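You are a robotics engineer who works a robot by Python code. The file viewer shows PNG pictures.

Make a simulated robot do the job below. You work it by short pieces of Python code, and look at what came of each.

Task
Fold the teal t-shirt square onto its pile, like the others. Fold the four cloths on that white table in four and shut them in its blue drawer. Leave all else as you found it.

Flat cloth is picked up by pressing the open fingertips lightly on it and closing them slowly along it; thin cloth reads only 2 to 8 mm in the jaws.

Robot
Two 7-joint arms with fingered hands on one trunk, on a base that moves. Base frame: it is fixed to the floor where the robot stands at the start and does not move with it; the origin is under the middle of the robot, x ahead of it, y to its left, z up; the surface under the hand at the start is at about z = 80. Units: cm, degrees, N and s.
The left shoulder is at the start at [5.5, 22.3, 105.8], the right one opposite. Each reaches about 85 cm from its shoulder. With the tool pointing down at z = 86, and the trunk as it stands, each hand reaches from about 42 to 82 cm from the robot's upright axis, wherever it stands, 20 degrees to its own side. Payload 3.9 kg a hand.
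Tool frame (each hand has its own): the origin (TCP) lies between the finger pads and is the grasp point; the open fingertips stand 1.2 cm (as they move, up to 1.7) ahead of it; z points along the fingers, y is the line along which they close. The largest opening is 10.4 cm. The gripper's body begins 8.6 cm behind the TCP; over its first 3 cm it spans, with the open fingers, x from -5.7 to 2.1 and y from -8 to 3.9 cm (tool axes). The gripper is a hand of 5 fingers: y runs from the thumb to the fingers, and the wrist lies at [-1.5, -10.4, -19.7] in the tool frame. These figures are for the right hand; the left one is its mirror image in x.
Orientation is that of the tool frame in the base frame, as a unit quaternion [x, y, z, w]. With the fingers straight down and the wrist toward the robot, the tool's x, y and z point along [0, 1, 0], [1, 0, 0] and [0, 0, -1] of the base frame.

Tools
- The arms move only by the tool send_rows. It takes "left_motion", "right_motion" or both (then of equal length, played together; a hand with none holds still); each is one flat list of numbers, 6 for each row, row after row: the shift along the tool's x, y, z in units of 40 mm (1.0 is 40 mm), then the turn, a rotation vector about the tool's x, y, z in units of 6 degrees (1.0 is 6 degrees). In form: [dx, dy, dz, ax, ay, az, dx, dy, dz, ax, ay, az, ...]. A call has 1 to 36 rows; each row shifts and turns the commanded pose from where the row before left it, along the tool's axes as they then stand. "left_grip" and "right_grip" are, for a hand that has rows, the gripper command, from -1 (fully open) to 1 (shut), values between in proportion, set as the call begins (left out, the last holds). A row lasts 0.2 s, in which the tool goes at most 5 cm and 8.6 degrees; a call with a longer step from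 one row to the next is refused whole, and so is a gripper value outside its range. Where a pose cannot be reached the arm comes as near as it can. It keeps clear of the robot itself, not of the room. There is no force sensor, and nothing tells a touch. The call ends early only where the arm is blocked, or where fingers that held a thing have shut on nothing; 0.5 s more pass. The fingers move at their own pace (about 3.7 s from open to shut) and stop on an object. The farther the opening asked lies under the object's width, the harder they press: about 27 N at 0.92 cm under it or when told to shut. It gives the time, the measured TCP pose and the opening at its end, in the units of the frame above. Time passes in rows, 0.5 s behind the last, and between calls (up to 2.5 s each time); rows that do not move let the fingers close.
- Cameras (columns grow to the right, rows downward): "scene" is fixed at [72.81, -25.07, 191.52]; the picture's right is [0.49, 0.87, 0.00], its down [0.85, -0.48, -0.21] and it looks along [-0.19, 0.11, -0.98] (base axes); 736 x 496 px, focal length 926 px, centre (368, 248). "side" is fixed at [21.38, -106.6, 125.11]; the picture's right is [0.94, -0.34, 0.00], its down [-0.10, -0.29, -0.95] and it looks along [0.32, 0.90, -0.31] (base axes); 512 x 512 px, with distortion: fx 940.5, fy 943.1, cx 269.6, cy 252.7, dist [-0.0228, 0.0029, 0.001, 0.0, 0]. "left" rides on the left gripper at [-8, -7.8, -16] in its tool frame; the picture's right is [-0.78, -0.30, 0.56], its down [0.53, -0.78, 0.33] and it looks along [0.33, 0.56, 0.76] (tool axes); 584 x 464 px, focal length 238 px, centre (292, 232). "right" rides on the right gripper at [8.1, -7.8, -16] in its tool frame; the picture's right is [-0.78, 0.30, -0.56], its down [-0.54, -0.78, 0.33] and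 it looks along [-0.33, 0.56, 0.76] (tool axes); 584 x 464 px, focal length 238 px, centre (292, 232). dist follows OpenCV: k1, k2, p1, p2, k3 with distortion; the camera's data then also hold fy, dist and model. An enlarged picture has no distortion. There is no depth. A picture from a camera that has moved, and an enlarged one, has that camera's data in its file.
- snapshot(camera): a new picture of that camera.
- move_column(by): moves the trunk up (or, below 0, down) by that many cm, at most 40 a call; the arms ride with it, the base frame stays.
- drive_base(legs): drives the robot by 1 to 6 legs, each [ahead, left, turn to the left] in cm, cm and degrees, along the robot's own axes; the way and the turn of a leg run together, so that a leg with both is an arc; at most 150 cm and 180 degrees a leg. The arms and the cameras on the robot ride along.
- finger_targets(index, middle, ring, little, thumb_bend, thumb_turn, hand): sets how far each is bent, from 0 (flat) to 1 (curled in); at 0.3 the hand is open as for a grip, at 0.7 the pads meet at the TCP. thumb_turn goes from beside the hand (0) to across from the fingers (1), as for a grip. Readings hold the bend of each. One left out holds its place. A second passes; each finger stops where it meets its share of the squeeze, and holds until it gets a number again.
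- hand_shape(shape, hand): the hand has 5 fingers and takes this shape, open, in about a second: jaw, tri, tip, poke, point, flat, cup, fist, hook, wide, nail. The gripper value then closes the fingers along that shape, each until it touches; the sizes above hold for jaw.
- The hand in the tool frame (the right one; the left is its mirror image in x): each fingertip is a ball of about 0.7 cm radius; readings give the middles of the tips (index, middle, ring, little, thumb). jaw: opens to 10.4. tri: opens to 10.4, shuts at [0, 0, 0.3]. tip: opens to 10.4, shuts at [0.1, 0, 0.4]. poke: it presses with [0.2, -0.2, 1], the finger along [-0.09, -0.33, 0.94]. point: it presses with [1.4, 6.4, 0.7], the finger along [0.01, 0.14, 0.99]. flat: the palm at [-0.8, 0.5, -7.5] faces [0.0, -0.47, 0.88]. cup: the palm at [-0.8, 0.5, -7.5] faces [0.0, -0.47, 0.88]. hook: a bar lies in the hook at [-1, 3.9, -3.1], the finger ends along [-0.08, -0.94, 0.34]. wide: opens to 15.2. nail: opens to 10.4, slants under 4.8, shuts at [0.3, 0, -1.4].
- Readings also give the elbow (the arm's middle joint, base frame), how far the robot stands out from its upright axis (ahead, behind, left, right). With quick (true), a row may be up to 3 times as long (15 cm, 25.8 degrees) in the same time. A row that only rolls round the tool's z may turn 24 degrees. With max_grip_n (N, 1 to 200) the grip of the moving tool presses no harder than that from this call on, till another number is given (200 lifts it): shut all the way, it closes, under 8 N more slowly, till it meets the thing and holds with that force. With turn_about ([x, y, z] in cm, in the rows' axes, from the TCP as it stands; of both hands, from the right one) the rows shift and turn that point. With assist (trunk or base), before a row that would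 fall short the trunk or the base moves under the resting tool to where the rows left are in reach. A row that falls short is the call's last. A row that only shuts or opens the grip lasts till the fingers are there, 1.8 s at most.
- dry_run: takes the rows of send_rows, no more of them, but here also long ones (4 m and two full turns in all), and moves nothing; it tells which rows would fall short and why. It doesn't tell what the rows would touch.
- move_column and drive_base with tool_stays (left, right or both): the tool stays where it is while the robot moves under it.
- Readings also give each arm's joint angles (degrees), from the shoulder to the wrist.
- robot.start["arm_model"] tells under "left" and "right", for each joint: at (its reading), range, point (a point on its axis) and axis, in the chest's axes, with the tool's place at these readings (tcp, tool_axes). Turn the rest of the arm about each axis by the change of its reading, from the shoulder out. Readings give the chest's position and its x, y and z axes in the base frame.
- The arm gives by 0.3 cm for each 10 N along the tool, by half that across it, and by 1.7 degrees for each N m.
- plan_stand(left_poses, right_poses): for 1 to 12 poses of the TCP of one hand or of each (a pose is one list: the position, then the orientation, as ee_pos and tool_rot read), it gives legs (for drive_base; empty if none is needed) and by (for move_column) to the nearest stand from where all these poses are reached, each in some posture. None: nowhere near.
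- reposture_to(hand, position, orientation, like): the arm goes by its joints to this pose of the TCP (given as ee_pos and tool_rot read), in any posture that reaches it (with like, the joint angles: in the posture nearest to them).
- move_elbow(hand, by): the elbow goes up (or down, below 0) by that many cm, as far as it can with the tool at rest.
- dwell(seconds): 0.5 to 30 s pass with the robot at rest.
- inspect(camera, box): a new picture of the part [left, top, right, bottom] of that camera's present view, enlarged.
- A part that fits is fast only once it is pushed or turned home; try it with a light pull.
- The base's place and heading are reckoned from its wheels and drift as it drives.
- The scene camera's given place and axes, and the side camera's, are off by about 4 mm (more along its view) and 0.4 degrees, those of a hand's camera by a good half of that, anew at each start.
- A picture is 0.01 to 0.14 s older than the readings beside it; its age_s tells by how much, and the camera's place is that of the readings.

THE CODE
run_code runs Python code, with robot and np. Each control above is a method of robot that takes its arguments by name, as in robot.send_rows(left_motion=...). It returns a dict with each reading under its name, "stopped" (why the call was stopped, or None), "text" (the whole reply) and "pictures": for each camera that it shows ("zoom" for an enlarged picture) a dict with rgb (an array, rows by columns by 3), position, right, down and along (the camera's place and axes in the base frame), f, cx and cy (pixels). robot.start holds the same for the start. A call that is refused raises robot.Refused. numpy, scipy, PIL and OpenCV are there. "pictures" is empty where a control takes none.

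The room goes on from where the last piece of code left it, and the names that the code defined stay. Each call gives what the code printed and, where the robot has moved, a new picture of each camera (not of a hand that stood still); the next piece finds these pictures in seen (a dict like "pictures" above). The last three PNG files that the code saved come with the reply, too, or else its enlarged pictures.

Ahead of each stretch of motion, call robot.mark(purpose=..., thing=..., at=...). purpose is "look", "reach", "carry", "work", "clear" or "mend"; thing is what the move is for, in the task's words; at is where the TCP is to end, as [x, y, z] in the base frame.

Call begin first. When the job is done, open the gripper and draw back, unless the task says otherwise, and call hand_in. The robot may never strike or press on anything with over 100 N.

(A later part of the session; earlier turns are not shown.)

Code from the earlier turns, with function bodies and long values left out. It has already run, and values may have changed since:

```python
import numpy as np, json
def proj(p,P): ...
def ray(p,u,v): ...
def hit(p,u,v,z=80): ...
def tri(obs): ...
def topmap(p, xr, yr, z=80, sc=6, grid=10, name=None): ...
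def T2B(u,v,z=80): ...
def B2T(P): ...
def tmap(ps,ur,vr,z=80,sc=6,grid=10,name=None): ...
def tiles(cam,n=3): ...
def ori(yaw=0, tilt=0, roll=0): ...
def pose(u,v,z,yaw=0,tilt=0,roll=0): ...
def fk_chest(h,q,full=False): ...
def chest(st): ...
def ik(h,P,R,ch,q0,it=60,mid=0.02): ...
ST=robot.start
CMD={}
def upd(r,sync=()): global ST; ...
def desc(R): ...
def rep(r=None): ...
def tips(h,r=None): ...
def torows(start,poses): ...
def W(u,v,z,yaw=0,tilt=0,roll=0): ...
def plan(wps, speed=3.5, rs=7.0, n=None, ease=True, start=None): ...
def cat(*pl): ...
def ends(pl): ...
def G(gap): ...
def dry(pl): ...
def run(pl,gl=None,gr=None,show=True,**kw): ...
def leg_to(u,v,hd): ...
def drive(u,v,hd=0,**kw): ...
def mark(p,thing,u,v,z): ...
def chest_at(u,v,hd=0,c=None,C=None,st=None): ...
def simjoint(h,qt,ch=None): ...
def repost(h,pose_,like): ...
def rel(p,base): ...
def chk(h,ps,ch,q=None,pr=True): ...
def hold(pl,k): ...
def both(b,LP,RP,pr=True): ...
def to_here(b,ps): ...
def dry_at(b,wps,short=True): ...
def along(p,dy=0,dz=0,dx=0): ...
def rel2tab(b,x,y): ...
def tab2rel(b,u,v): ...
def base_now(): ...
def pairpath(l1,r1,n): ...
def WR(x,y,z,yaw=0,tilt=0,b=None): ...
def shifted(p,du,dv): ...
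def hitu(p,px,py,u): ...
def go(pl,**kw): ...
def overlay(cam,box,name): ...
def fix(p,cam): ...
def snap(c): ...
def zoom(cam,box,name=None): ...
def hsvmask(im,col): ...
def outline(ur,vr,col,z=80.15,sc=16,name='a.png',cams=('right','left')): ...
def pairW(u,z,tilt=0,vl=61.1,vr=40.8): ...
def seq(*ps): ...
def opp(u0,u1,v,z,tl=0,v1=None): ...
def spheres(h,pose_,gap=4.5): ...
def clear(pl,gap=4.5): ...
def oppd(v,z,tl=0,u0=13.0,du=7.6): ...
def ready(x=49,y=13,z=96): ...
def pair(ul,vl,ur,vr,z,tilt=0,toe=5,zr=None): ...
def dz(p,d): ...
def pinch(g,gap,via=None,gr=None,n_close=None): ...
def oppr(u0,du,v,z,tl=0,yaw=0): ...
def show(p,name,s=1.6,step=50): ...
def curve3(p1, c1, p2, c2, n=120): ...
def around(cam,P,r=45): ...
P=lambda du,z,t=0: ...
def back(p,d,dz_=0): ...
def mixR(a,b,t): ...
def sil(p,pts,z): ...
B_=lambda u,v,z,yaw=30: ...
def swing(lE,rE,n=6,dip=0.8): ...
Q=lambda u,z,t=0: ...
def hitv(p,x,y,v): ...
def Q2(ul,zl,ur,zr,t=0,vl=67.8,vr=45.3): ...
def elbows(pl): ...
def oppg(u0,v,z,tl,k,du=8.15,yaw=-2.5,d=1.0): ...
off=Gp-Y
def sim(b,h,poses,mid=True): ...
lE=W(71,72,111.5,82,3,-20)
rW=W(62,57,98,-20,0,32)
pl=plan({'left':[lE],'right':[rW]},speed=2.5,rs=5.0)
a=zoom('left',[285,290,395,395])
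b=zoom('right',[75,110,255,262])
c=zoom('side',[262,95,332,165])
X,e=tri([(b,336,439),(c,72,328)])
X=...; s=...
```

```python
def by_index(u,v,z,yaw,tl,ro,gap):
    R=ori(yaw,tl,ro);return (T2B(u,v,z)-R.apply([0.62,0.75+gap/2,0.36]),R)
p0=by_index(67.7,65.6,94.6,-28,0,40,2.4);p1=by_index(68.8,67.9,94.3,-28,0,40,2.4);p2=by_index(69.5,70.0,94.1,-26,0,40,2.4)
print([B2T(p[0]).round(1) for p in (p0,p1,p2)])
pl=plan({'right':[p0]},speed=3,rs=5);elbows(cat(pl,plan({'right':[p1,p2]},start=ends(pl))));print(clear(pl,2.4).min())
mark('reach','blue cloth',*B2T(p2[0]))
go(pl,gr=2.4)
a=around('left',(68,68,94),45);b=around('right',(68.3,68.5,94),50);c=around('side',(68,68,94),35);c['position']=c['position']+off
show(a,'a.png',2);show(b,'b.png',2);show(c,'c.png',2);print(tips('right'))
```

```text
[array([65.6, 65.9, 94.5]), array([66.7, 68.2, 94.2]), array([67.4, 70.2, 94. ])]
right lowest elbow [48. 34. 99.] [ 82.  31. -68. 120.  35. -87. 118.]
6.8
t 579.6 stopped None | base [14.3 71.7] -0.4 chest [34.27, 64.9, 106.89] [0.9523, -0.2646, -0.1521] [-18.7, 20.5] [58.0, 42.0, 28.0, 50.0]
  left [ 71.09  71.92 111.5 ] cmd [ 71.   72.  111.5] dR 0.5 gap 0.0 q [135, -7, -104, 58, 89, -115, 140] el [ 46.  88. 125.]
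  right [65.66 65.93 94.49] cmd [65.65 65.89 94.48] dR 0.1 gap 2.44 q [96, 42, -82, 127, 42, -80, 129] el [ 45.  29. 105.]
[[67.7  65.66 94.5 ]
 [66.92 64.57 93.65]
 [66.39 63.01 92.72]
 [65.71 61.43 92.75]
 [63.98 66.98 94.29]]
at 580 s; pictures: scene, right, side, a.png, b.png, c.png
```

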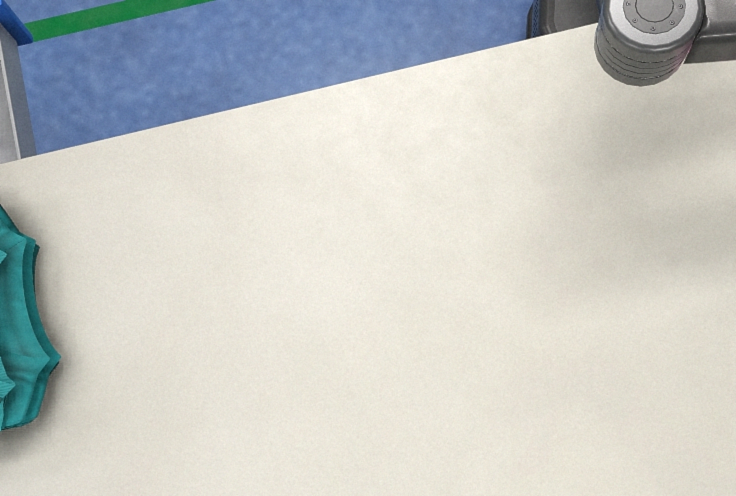

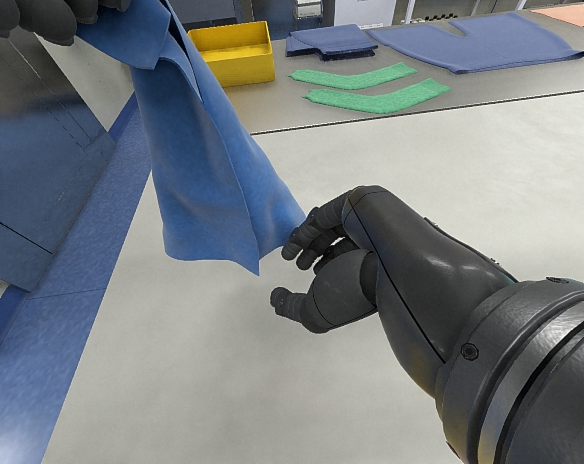

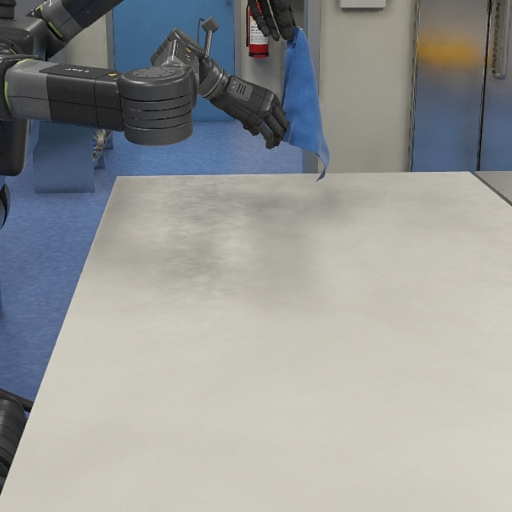

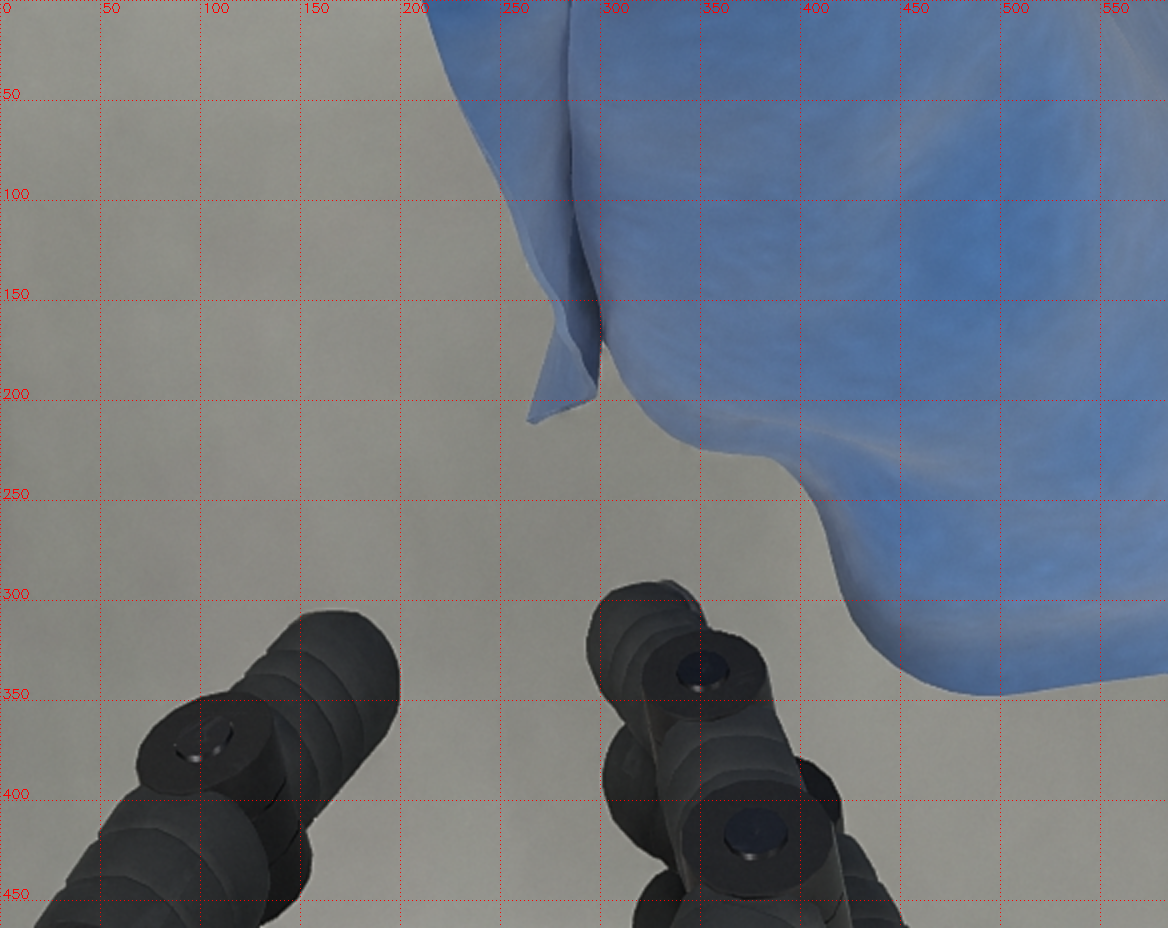

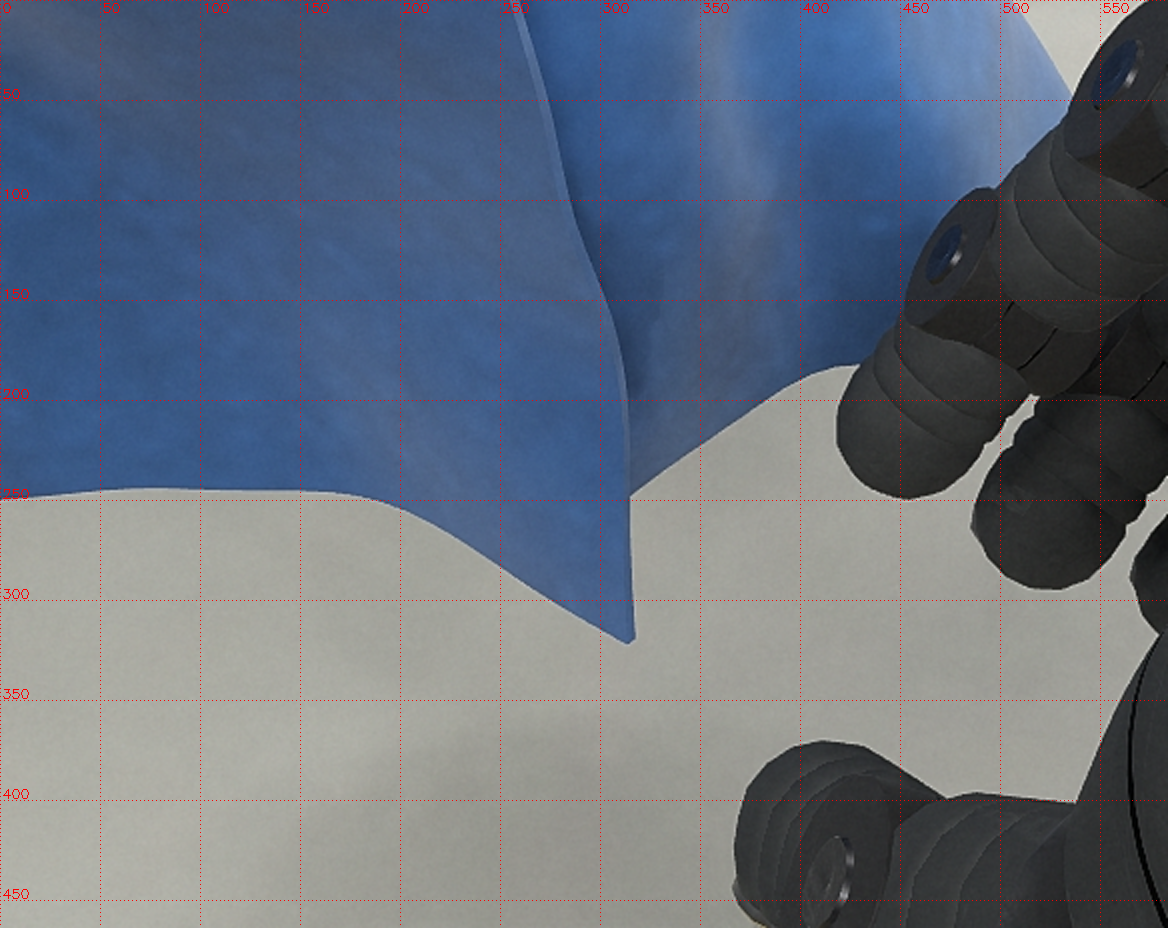

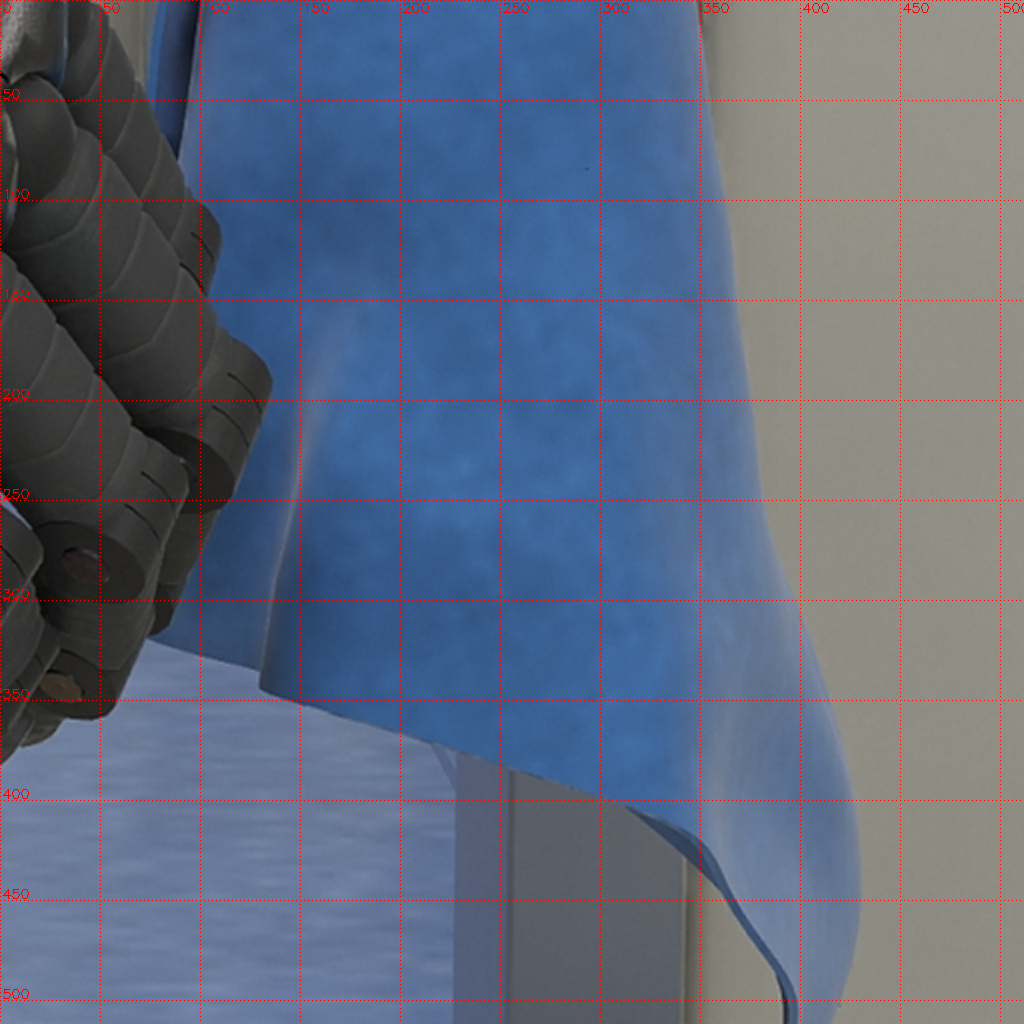

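```python
tp=tips('right')
for i in (0,4): print(proj(a,T2B(*tp[i]))[0].round(),proj(b,T2B(*tp[i]))[0].round())
for nm,p,q in [('idx',(326,324),(454,213)),('thumb',(163,341),(410,412)),('H',(265,211),(315,321)),('bend',(297,197),(311,180)),('e',(278,150),(284,100)),('e2',(250,95),(257,0)),('Ghem',(303,170),(316,247)),('Gh2',(385,229),(420,183))]:
    X,e=tri([(a,*p),(b,*q)]);print(nm,B2T(X).round(2),e)
```

```text
[333. 345.] [445. 216.]
[173. 365.] [407. 426.]
idx [67.73 65.78 94.59] [np.float64(0.3), np.float64(0.3)]
thumb [64.05 67.17 94.78] [np.float64(0.3), np.float64(0.3)]
H [67.3  68.85 92.36] [np.float64(0.31), np.float64(0.31)]
bend [68.54 68.25 95.36] [np.float64(0.32), np.float64(0.32)]
e [68.82 68.61 97.5 ] [np.float64(0.65), np.float64(0.65)]
e2 [69.02 68.95 99.91] [np.float64(1.08), np.float64(1.08)]
Ghem [68.71 68.86 92.87] [np.float64(0.58), np.float64(0.58)]
Gh2 [69.83 66.66 92.79] [np.float64(0.68), np.float64(0.68)]
at 580 s; pictures: none, as the robot has not moved
```

```python
p1=by_index(68.8,67.7,93.9,-28,0,40,2.4);p2=by_index(69.7,69.7,93.8,-26,0,40,2.4)
pl=plan({'right':[p1,p2]},speed=1.2,rs=5);print(len(pl['right']),clear(pl,2.4).min())
go(pl)
a=around('left',(68,68,94),45);b=around('right',(68.3,69.5,94),50)
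show(a,'a.png',2);show(b,'b.png',2);print(tips('right'))
```

```text
6 5.2
t 581.4 stopped None | base [14.3 71.7] -0.4 chest [34.29, 64.92, 106.9] [0.9523, -0.2646, -0.1521] [-18.7, 20.5] [58.0, 42.0, 28.0, 46.0]
  left [ 71.11  71.94 111.48] cmd [ 71.   72.  111.5] dR 0.4 gap 0.0 q [135, -7, -104, 58, 89, -115, 140] el [ 46.  88. 125.]
  right [67.65 69.98 93.7 ] cmd [67.64 69.92 93.68] dR 0.1 gap 2.44 q [96, 34, -83, 120, 40, -79, 128] el [ 48.  32. 105.]
[[69.7  69.79 93.72]
 [69.12 68.57 92.74]
 [68.48 67.09 91.93]
 [67.85 65.49 91.96]
 [65.94 70.97 93.5 ]]
at 582 s; pictures: scene, right, side, a.png, b.png
```

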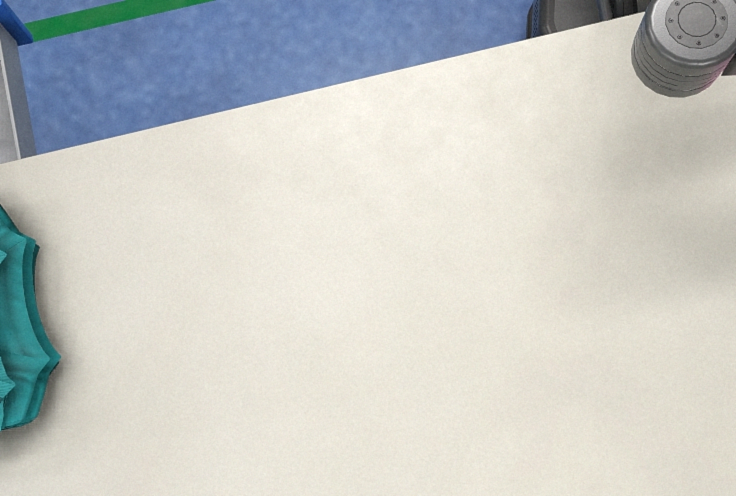

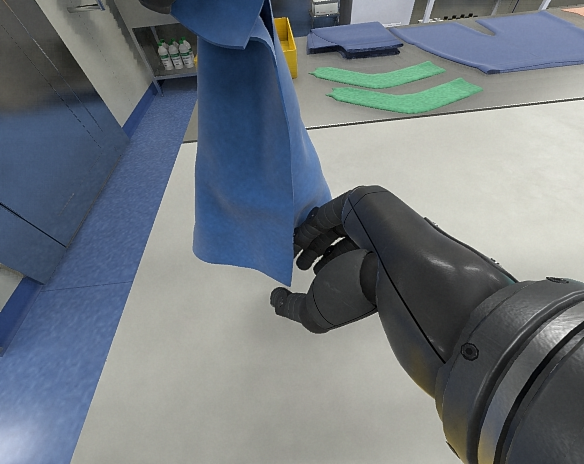

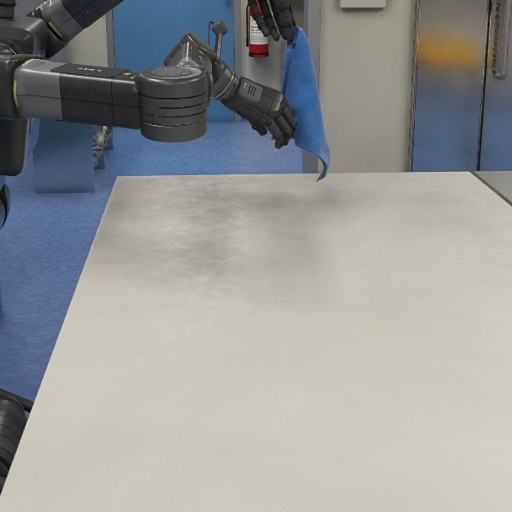

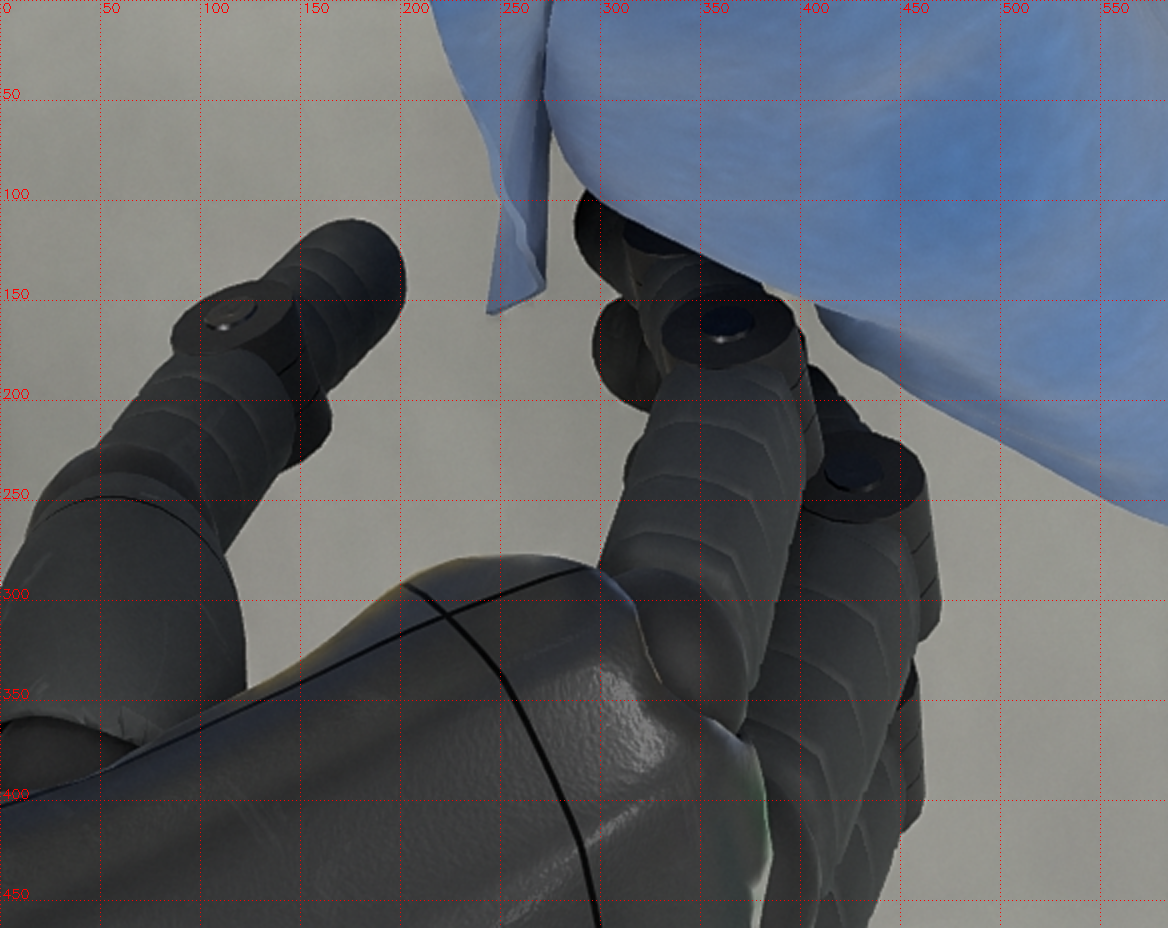

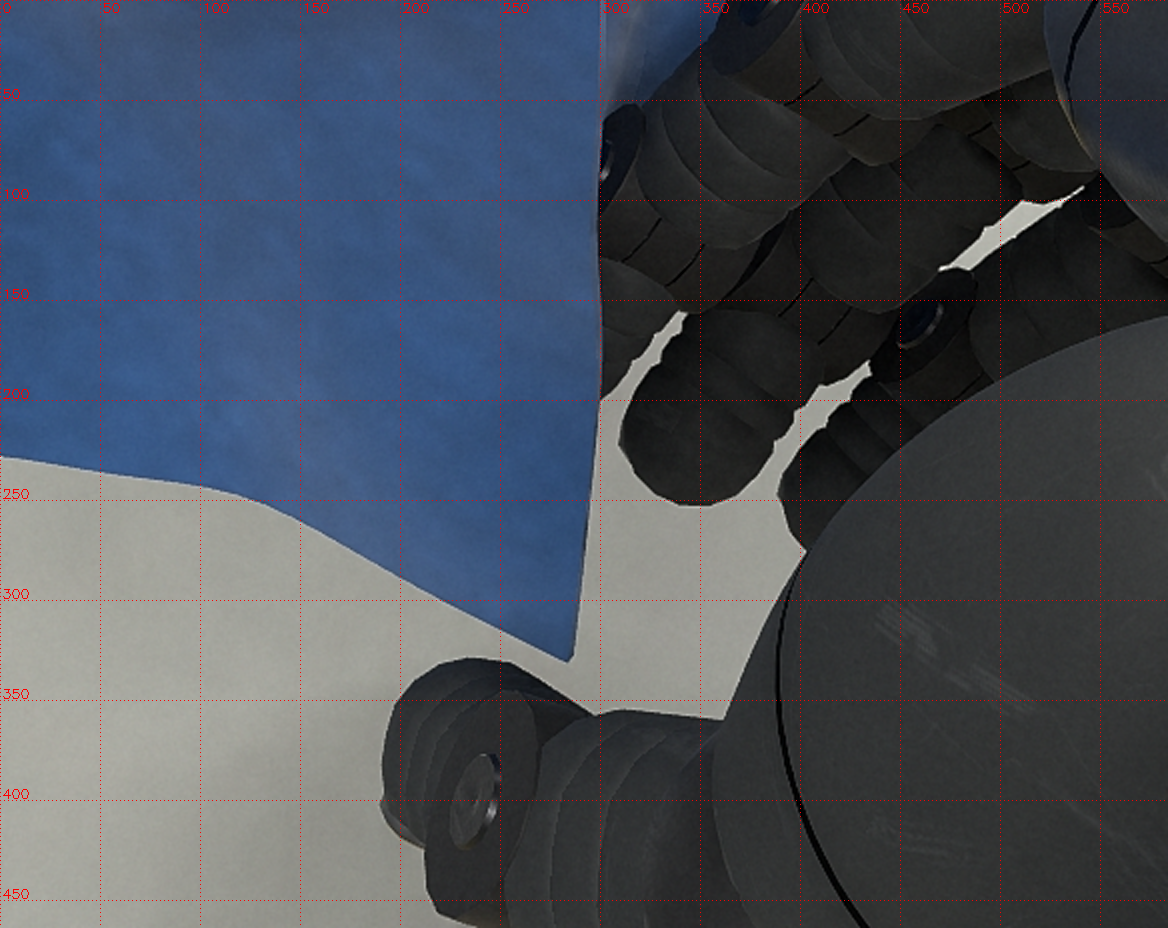

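```python
Pr,Rr=CMD['right']
for nm,p,q in [('H',(245,157),(285,330)),('bend',(271,145),(299,185)),('e',(250,97),(299,90))]:
    X,e=tri([(a,*p),(b,*q)]);print(nm,B2T(X).round(2),e,'tool',Rr.inv().apply(X-Pr).round(2))
for p in [(200,288),(130,251),(0,228)]:
    d=ray(b,*p);n=Rr.apply([0,1,0])
    print([ (yy,Rr.inv().apply(b['position']+d*((Pr+yy*n-b['position'])@n)/(d@n)-Pr).round(1).tolist()) for yy in (0,0.5,1.0)])
```

```text
H [67.33 70.18 92.4 ] [np.float64(0.25), np.float64(0.25)] tool [-0.75 -0.39  1.04]
bend [68.44 69.53 95.45] [np.float64(0.23), np.float64(0.23)] tool [ 1.14  0.89 -1.36]
e [68.64 69.73 98.06] [np.float64(0.64), np.float64(0.64)] tool [ 3.02  0.99 -3.19]
[(0, [0.4, -0.0, 2.0]), (0.5, [-0.1, 0.5, 3.2]), (1.0, [-0.6, 1.0, 4.3])]
[(0, [1.9, 0.0, 2.2]), (0.5, [1.5, 0.5, 3.3]), (1.0, [1.1, 1.0, 4.5])]
[(0, [3.8, 0.0, 4.4]), (0.5, [3.5, 0.5, 5.7]), (1.0, [3.2, 1.0, 6.9])]
at 582 s; pictures: none, as the robot has not moved
```

```python
g=(Pr+Rr.apply([1.75,-0.6,0.6]),Rr)
pl=hold(plan({'right':[g]},n=2,ease=False),4);print(clear(pl,2.0).min())
run(pl,gr=0,max_grip_n=8)
print(np.array(ST['right_fingertips']))
a=around('left',(68,70,94),45);b=around('right',(67.5,71,94),50)
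show(a,'a.png',2);show(b,'b.png',2)
```

```text
4.2
t 583.9 stopped None | base [14.3 71.7] -0.4 chest [34.29, 64.93, 106.9] [0.9523, -0.2646, -0.1521] [-18.7, 20.5] [58.0, 42.0, 28.0, 44.0]
  left [ 71.1   71.93 111.49] cmd [ 71.   72.  111.5] dR 0.5 gap 0.0 q [135, -7, -104, 58, 89, -115, 140] el [ 46.  88. 125.]
  right [67.85 71.77 94.35] cmd [67.86 71.73 94.34] dR 0.1 gap 0.0 q [96, 31, -83, 118, 41, -80, 128] el [ 49.  34. 105.]
[[ 0.64  0.61  0.52]
 [-1.06  0.23  0.37]
 [-2.8   0.01  0.05]
 [-4.26  0.22 -1.19]
 [-0.04 -0.71  0.48]]
at 585 s; pictures: scene, right, side, a.png, b.png
```

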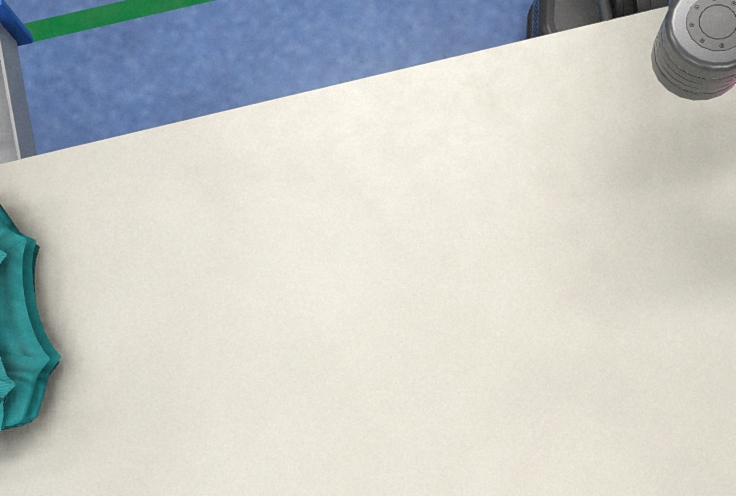

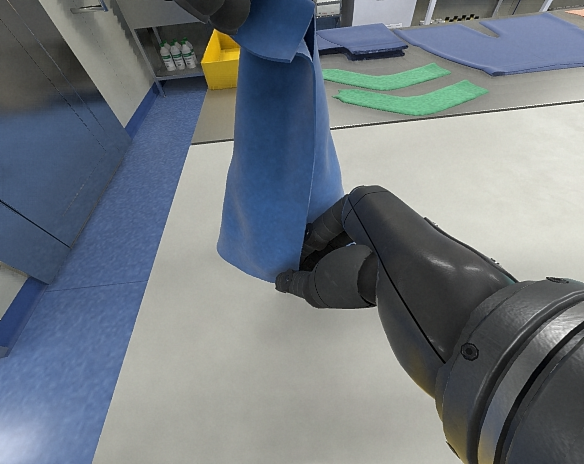

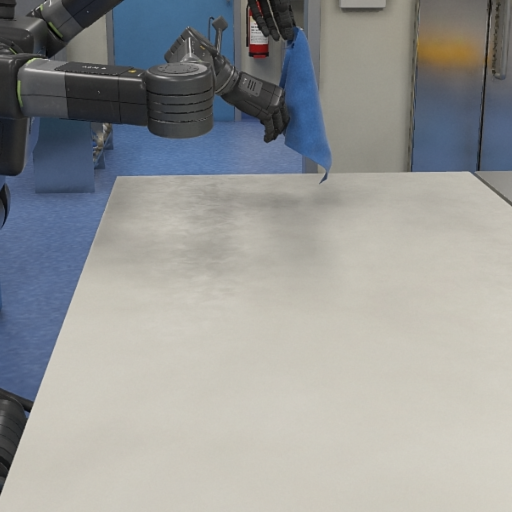

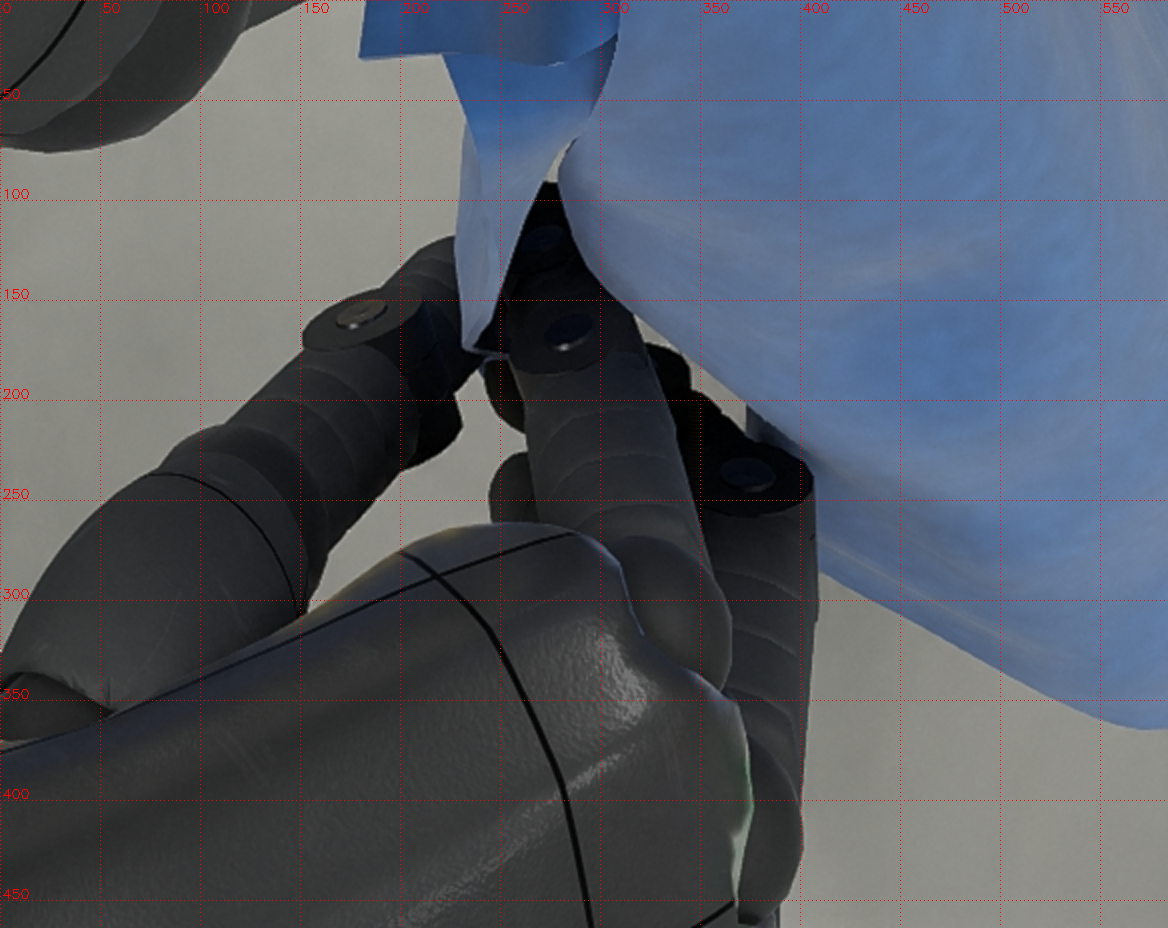

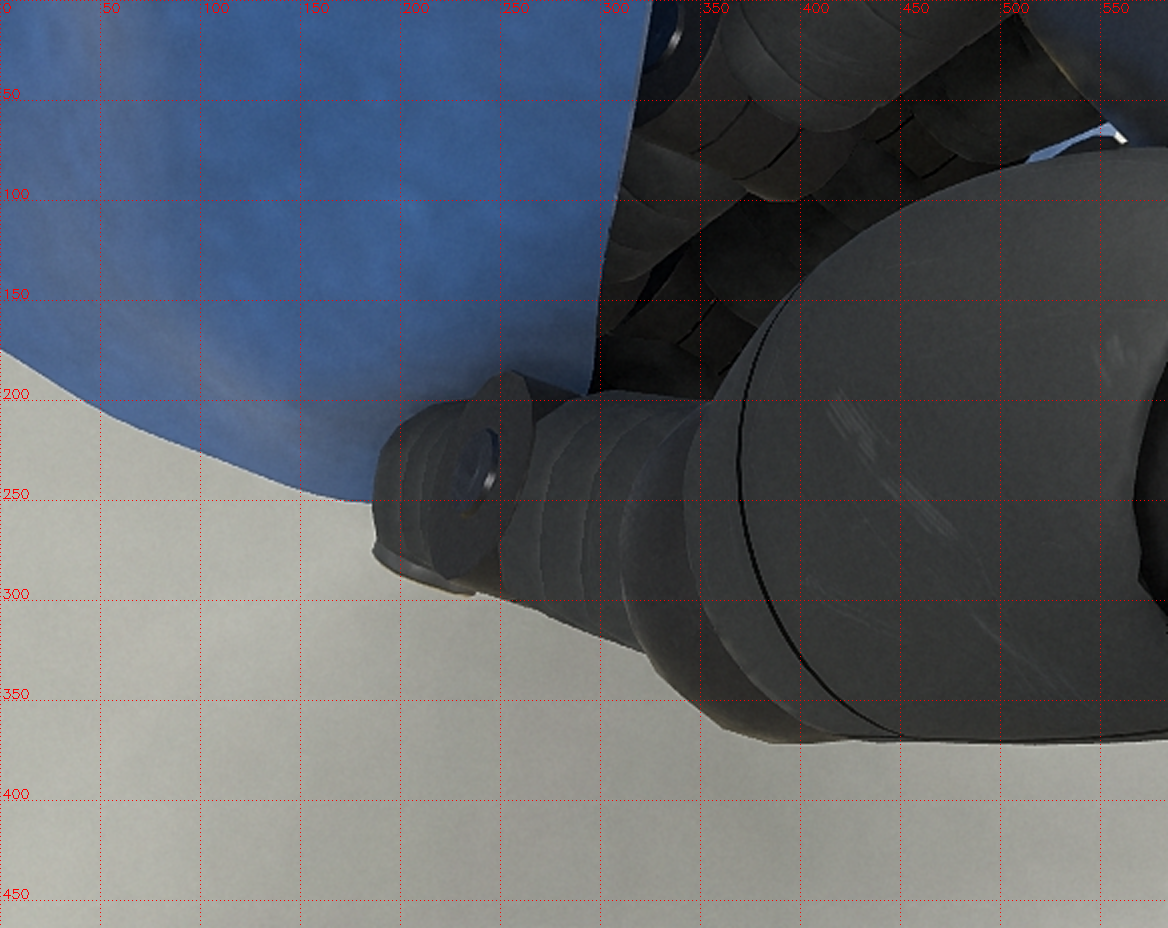

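```python
b=zoom('right',[190,0,370,143]);c=around('side',(71,72,106),40);c['position']=c['position']+off
a=zoom('left',[275,255,375,335])
show(a,'a.png',2);show(b,'b.png',2);show(c,'c.png',2)
```

```text
at 585 s; pictures: a.png, b.png, c.png
```

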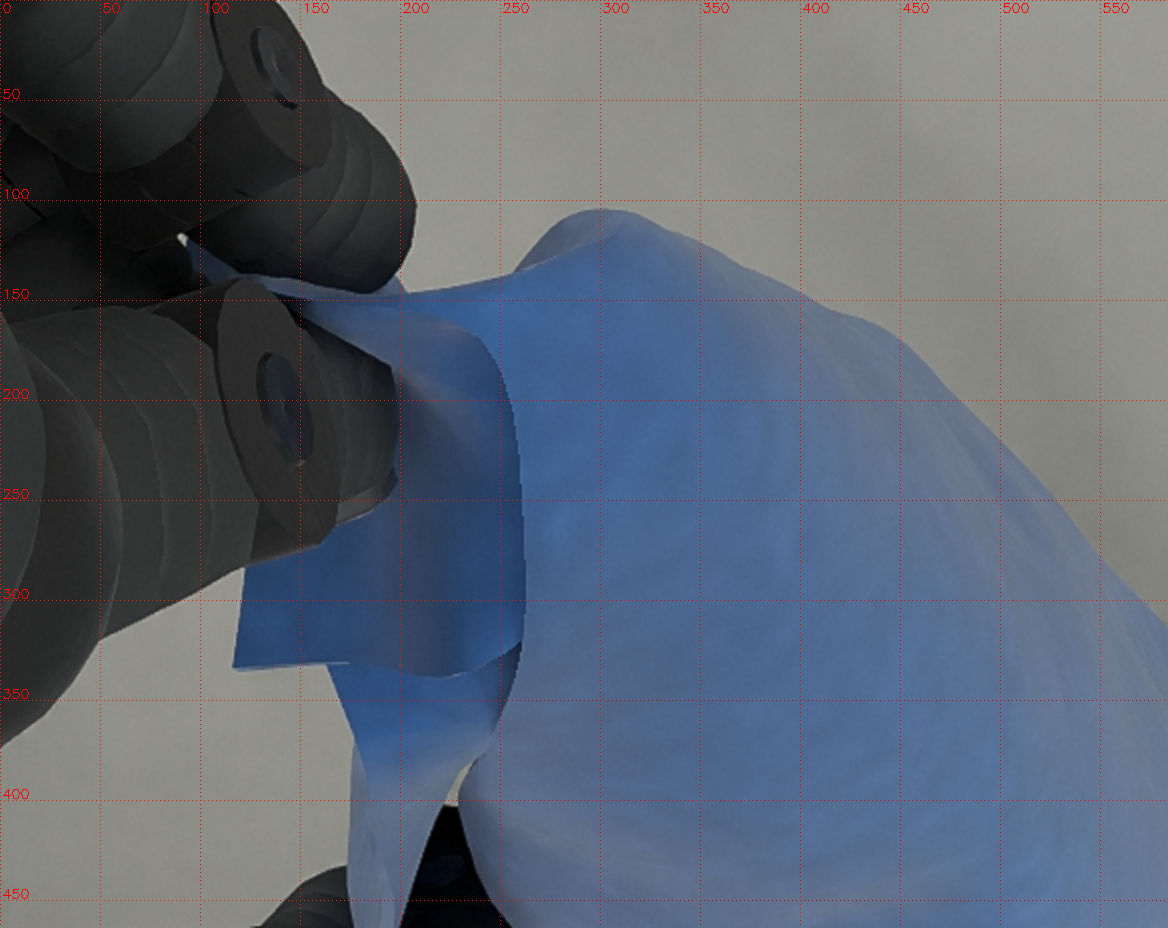

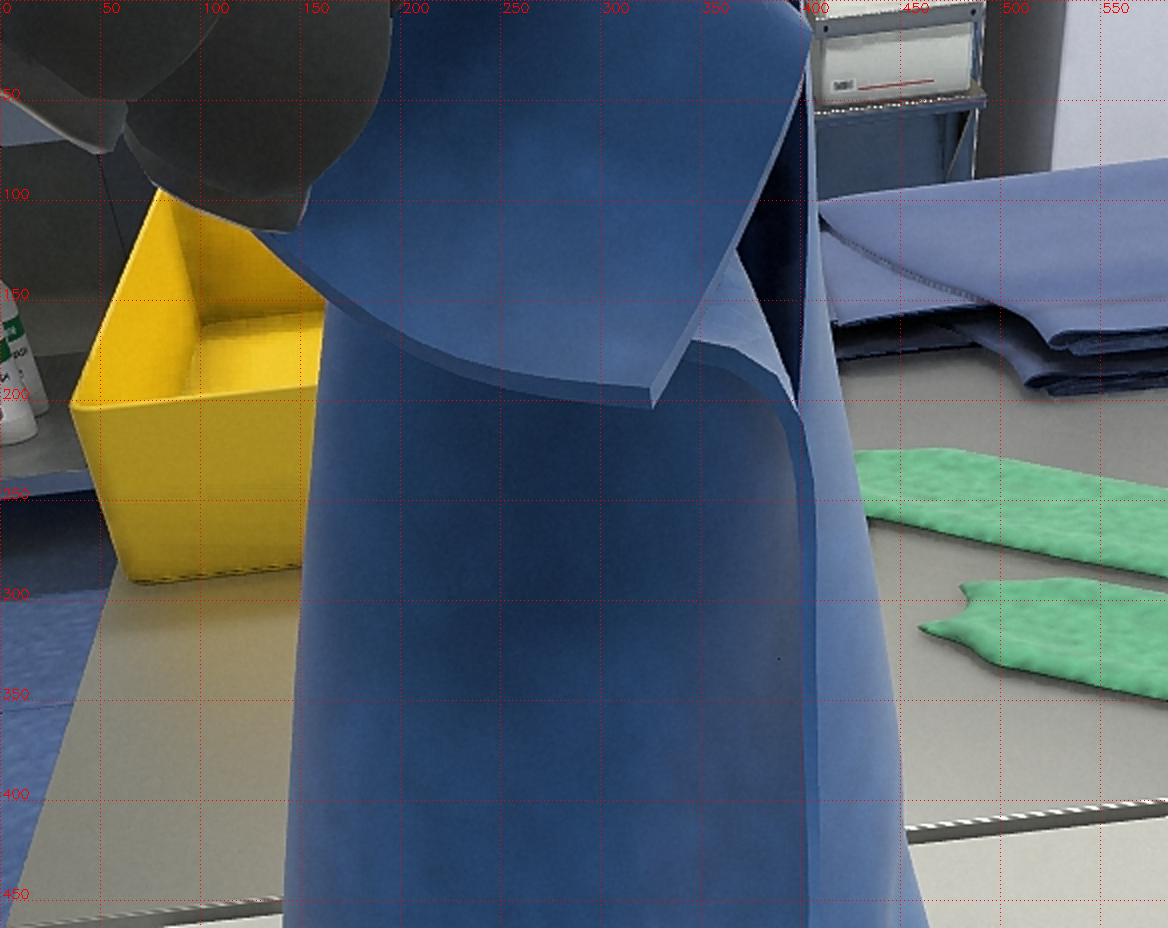

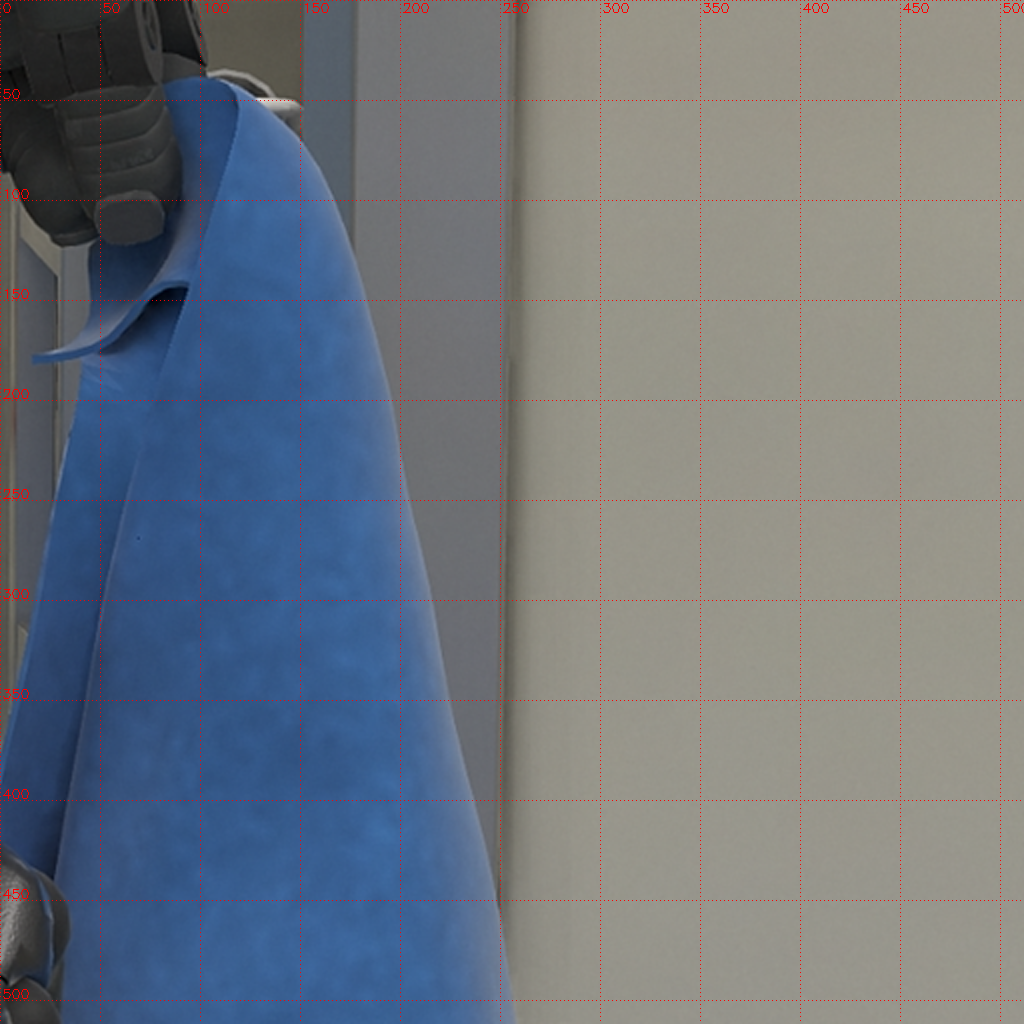

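```python
lE=W(74,77,108,25,15,-5);rE=W(71,58.7,108,-5,15,-5)
sw=swing(lE,rE,n=6,dip=0.3)
pl=plan(sw,speed=2.8,rs=5.5)
print(len(pl['left']),clear(pl,0.5),[round(np.linalg.norm(l[0]-r[0]),1) for l,r in zip(pl['left'],pl['right'])]);elbows(pl);print(dry(pl)[:200])
```

```text
12 [ 4.6  4.9  5.   4.9  3.9  2.5  1.2 -0.5 -1.9 -2.8 -3.2 -3.3] [np.float64(17.5), np.float64(17.5), np.float64(17.4), np.float64(17.5), np.float64(17.6), np.float64(17.7), np.float64(17.8), np.float64(18.0), np.float64(18.1), np.float64(18.4), np.float64(18.5), np.float64(18.5)]
left lowest elbow [ 48. 102. 122.] [129.  17. -97.  90.  66. -93.  95.]
right lowest elbow [ 49.  35. 101.] [126.  34. -91. 105.  64. -89.  72.]
every row is in reach
left fingertips at the last pose, as now bent (base frame): [[92.1, 54.4, 107.7], [91.4, 55.9, 107.6], [91.3, 57.5, 107.8], [90.9, 59.1, 108.9], [90.9, 54.9, 107.4]]
right finger
at 585 s; pictures: scene, side
```

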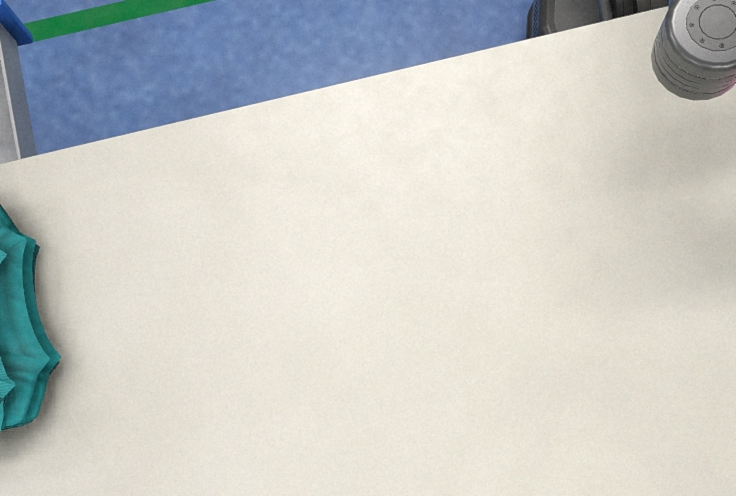

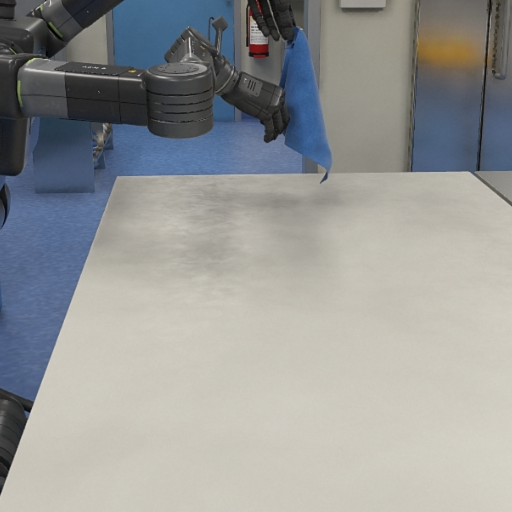

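```python
lE=W(74,77,108,2,15,-14);rE=W(73,58.2,108,3,15,2)
sw=swing(lE,rE,n=6,dip=0.3)
pl=plan(sw,speed=2.8,rs=6)
cl=clear(pl,0.5);print(len(pl['left']),cl);elbows(pl)
assert cl.min()>=0.8
mark('work','blue cloth',74,77,108)
go(pl)
a=snap('left');b=snap('right');c=around('side',(73,68,96),90);c['position']=c['position']+off
show(a,'a.png',2);show(b,'b.png',2);show(c,'c.png',2)
```

```text
15 [4.5 4.8 5.  5.1 4.6 4.1 4.  4.3 4.6 3.5 2.1 1.4 1.2 1.4 1.6]
left lowest elbow [ 48. 109. 114.] [114.  32. -79.  99.  61. -77.  75.]
right lowest elbow [ 48.  35. 100.] [116.  40. -80. 103.  64. -80.  61.]
t 588.1 stopped None | base [14.3 71.7] -0.4 chest [34.27, 65.0, 106.98] [0.9524, -0.2647, -0.151] [-18.7, 20.5] [63.0, 42.0, 45.0, 49.0]
  left [ 74.09  76.94 108.02] cmd [ 74.  77. 108.] dR 0.2 gap 0.0 q [131, 32, -101, 99, 71, -63, 81] el [ 45. 109. 122.]
  right [ 73.    58.34 107.99] cmd [ 73.   58.2 108. ] dR 0.3 gap 0.0 q [119, 40, -83, 103, 65, -78, 62] el [ 44.  30. 116.]
at 588 s; pictures: scene, right, left, side, a.png, b.png, c.png
```

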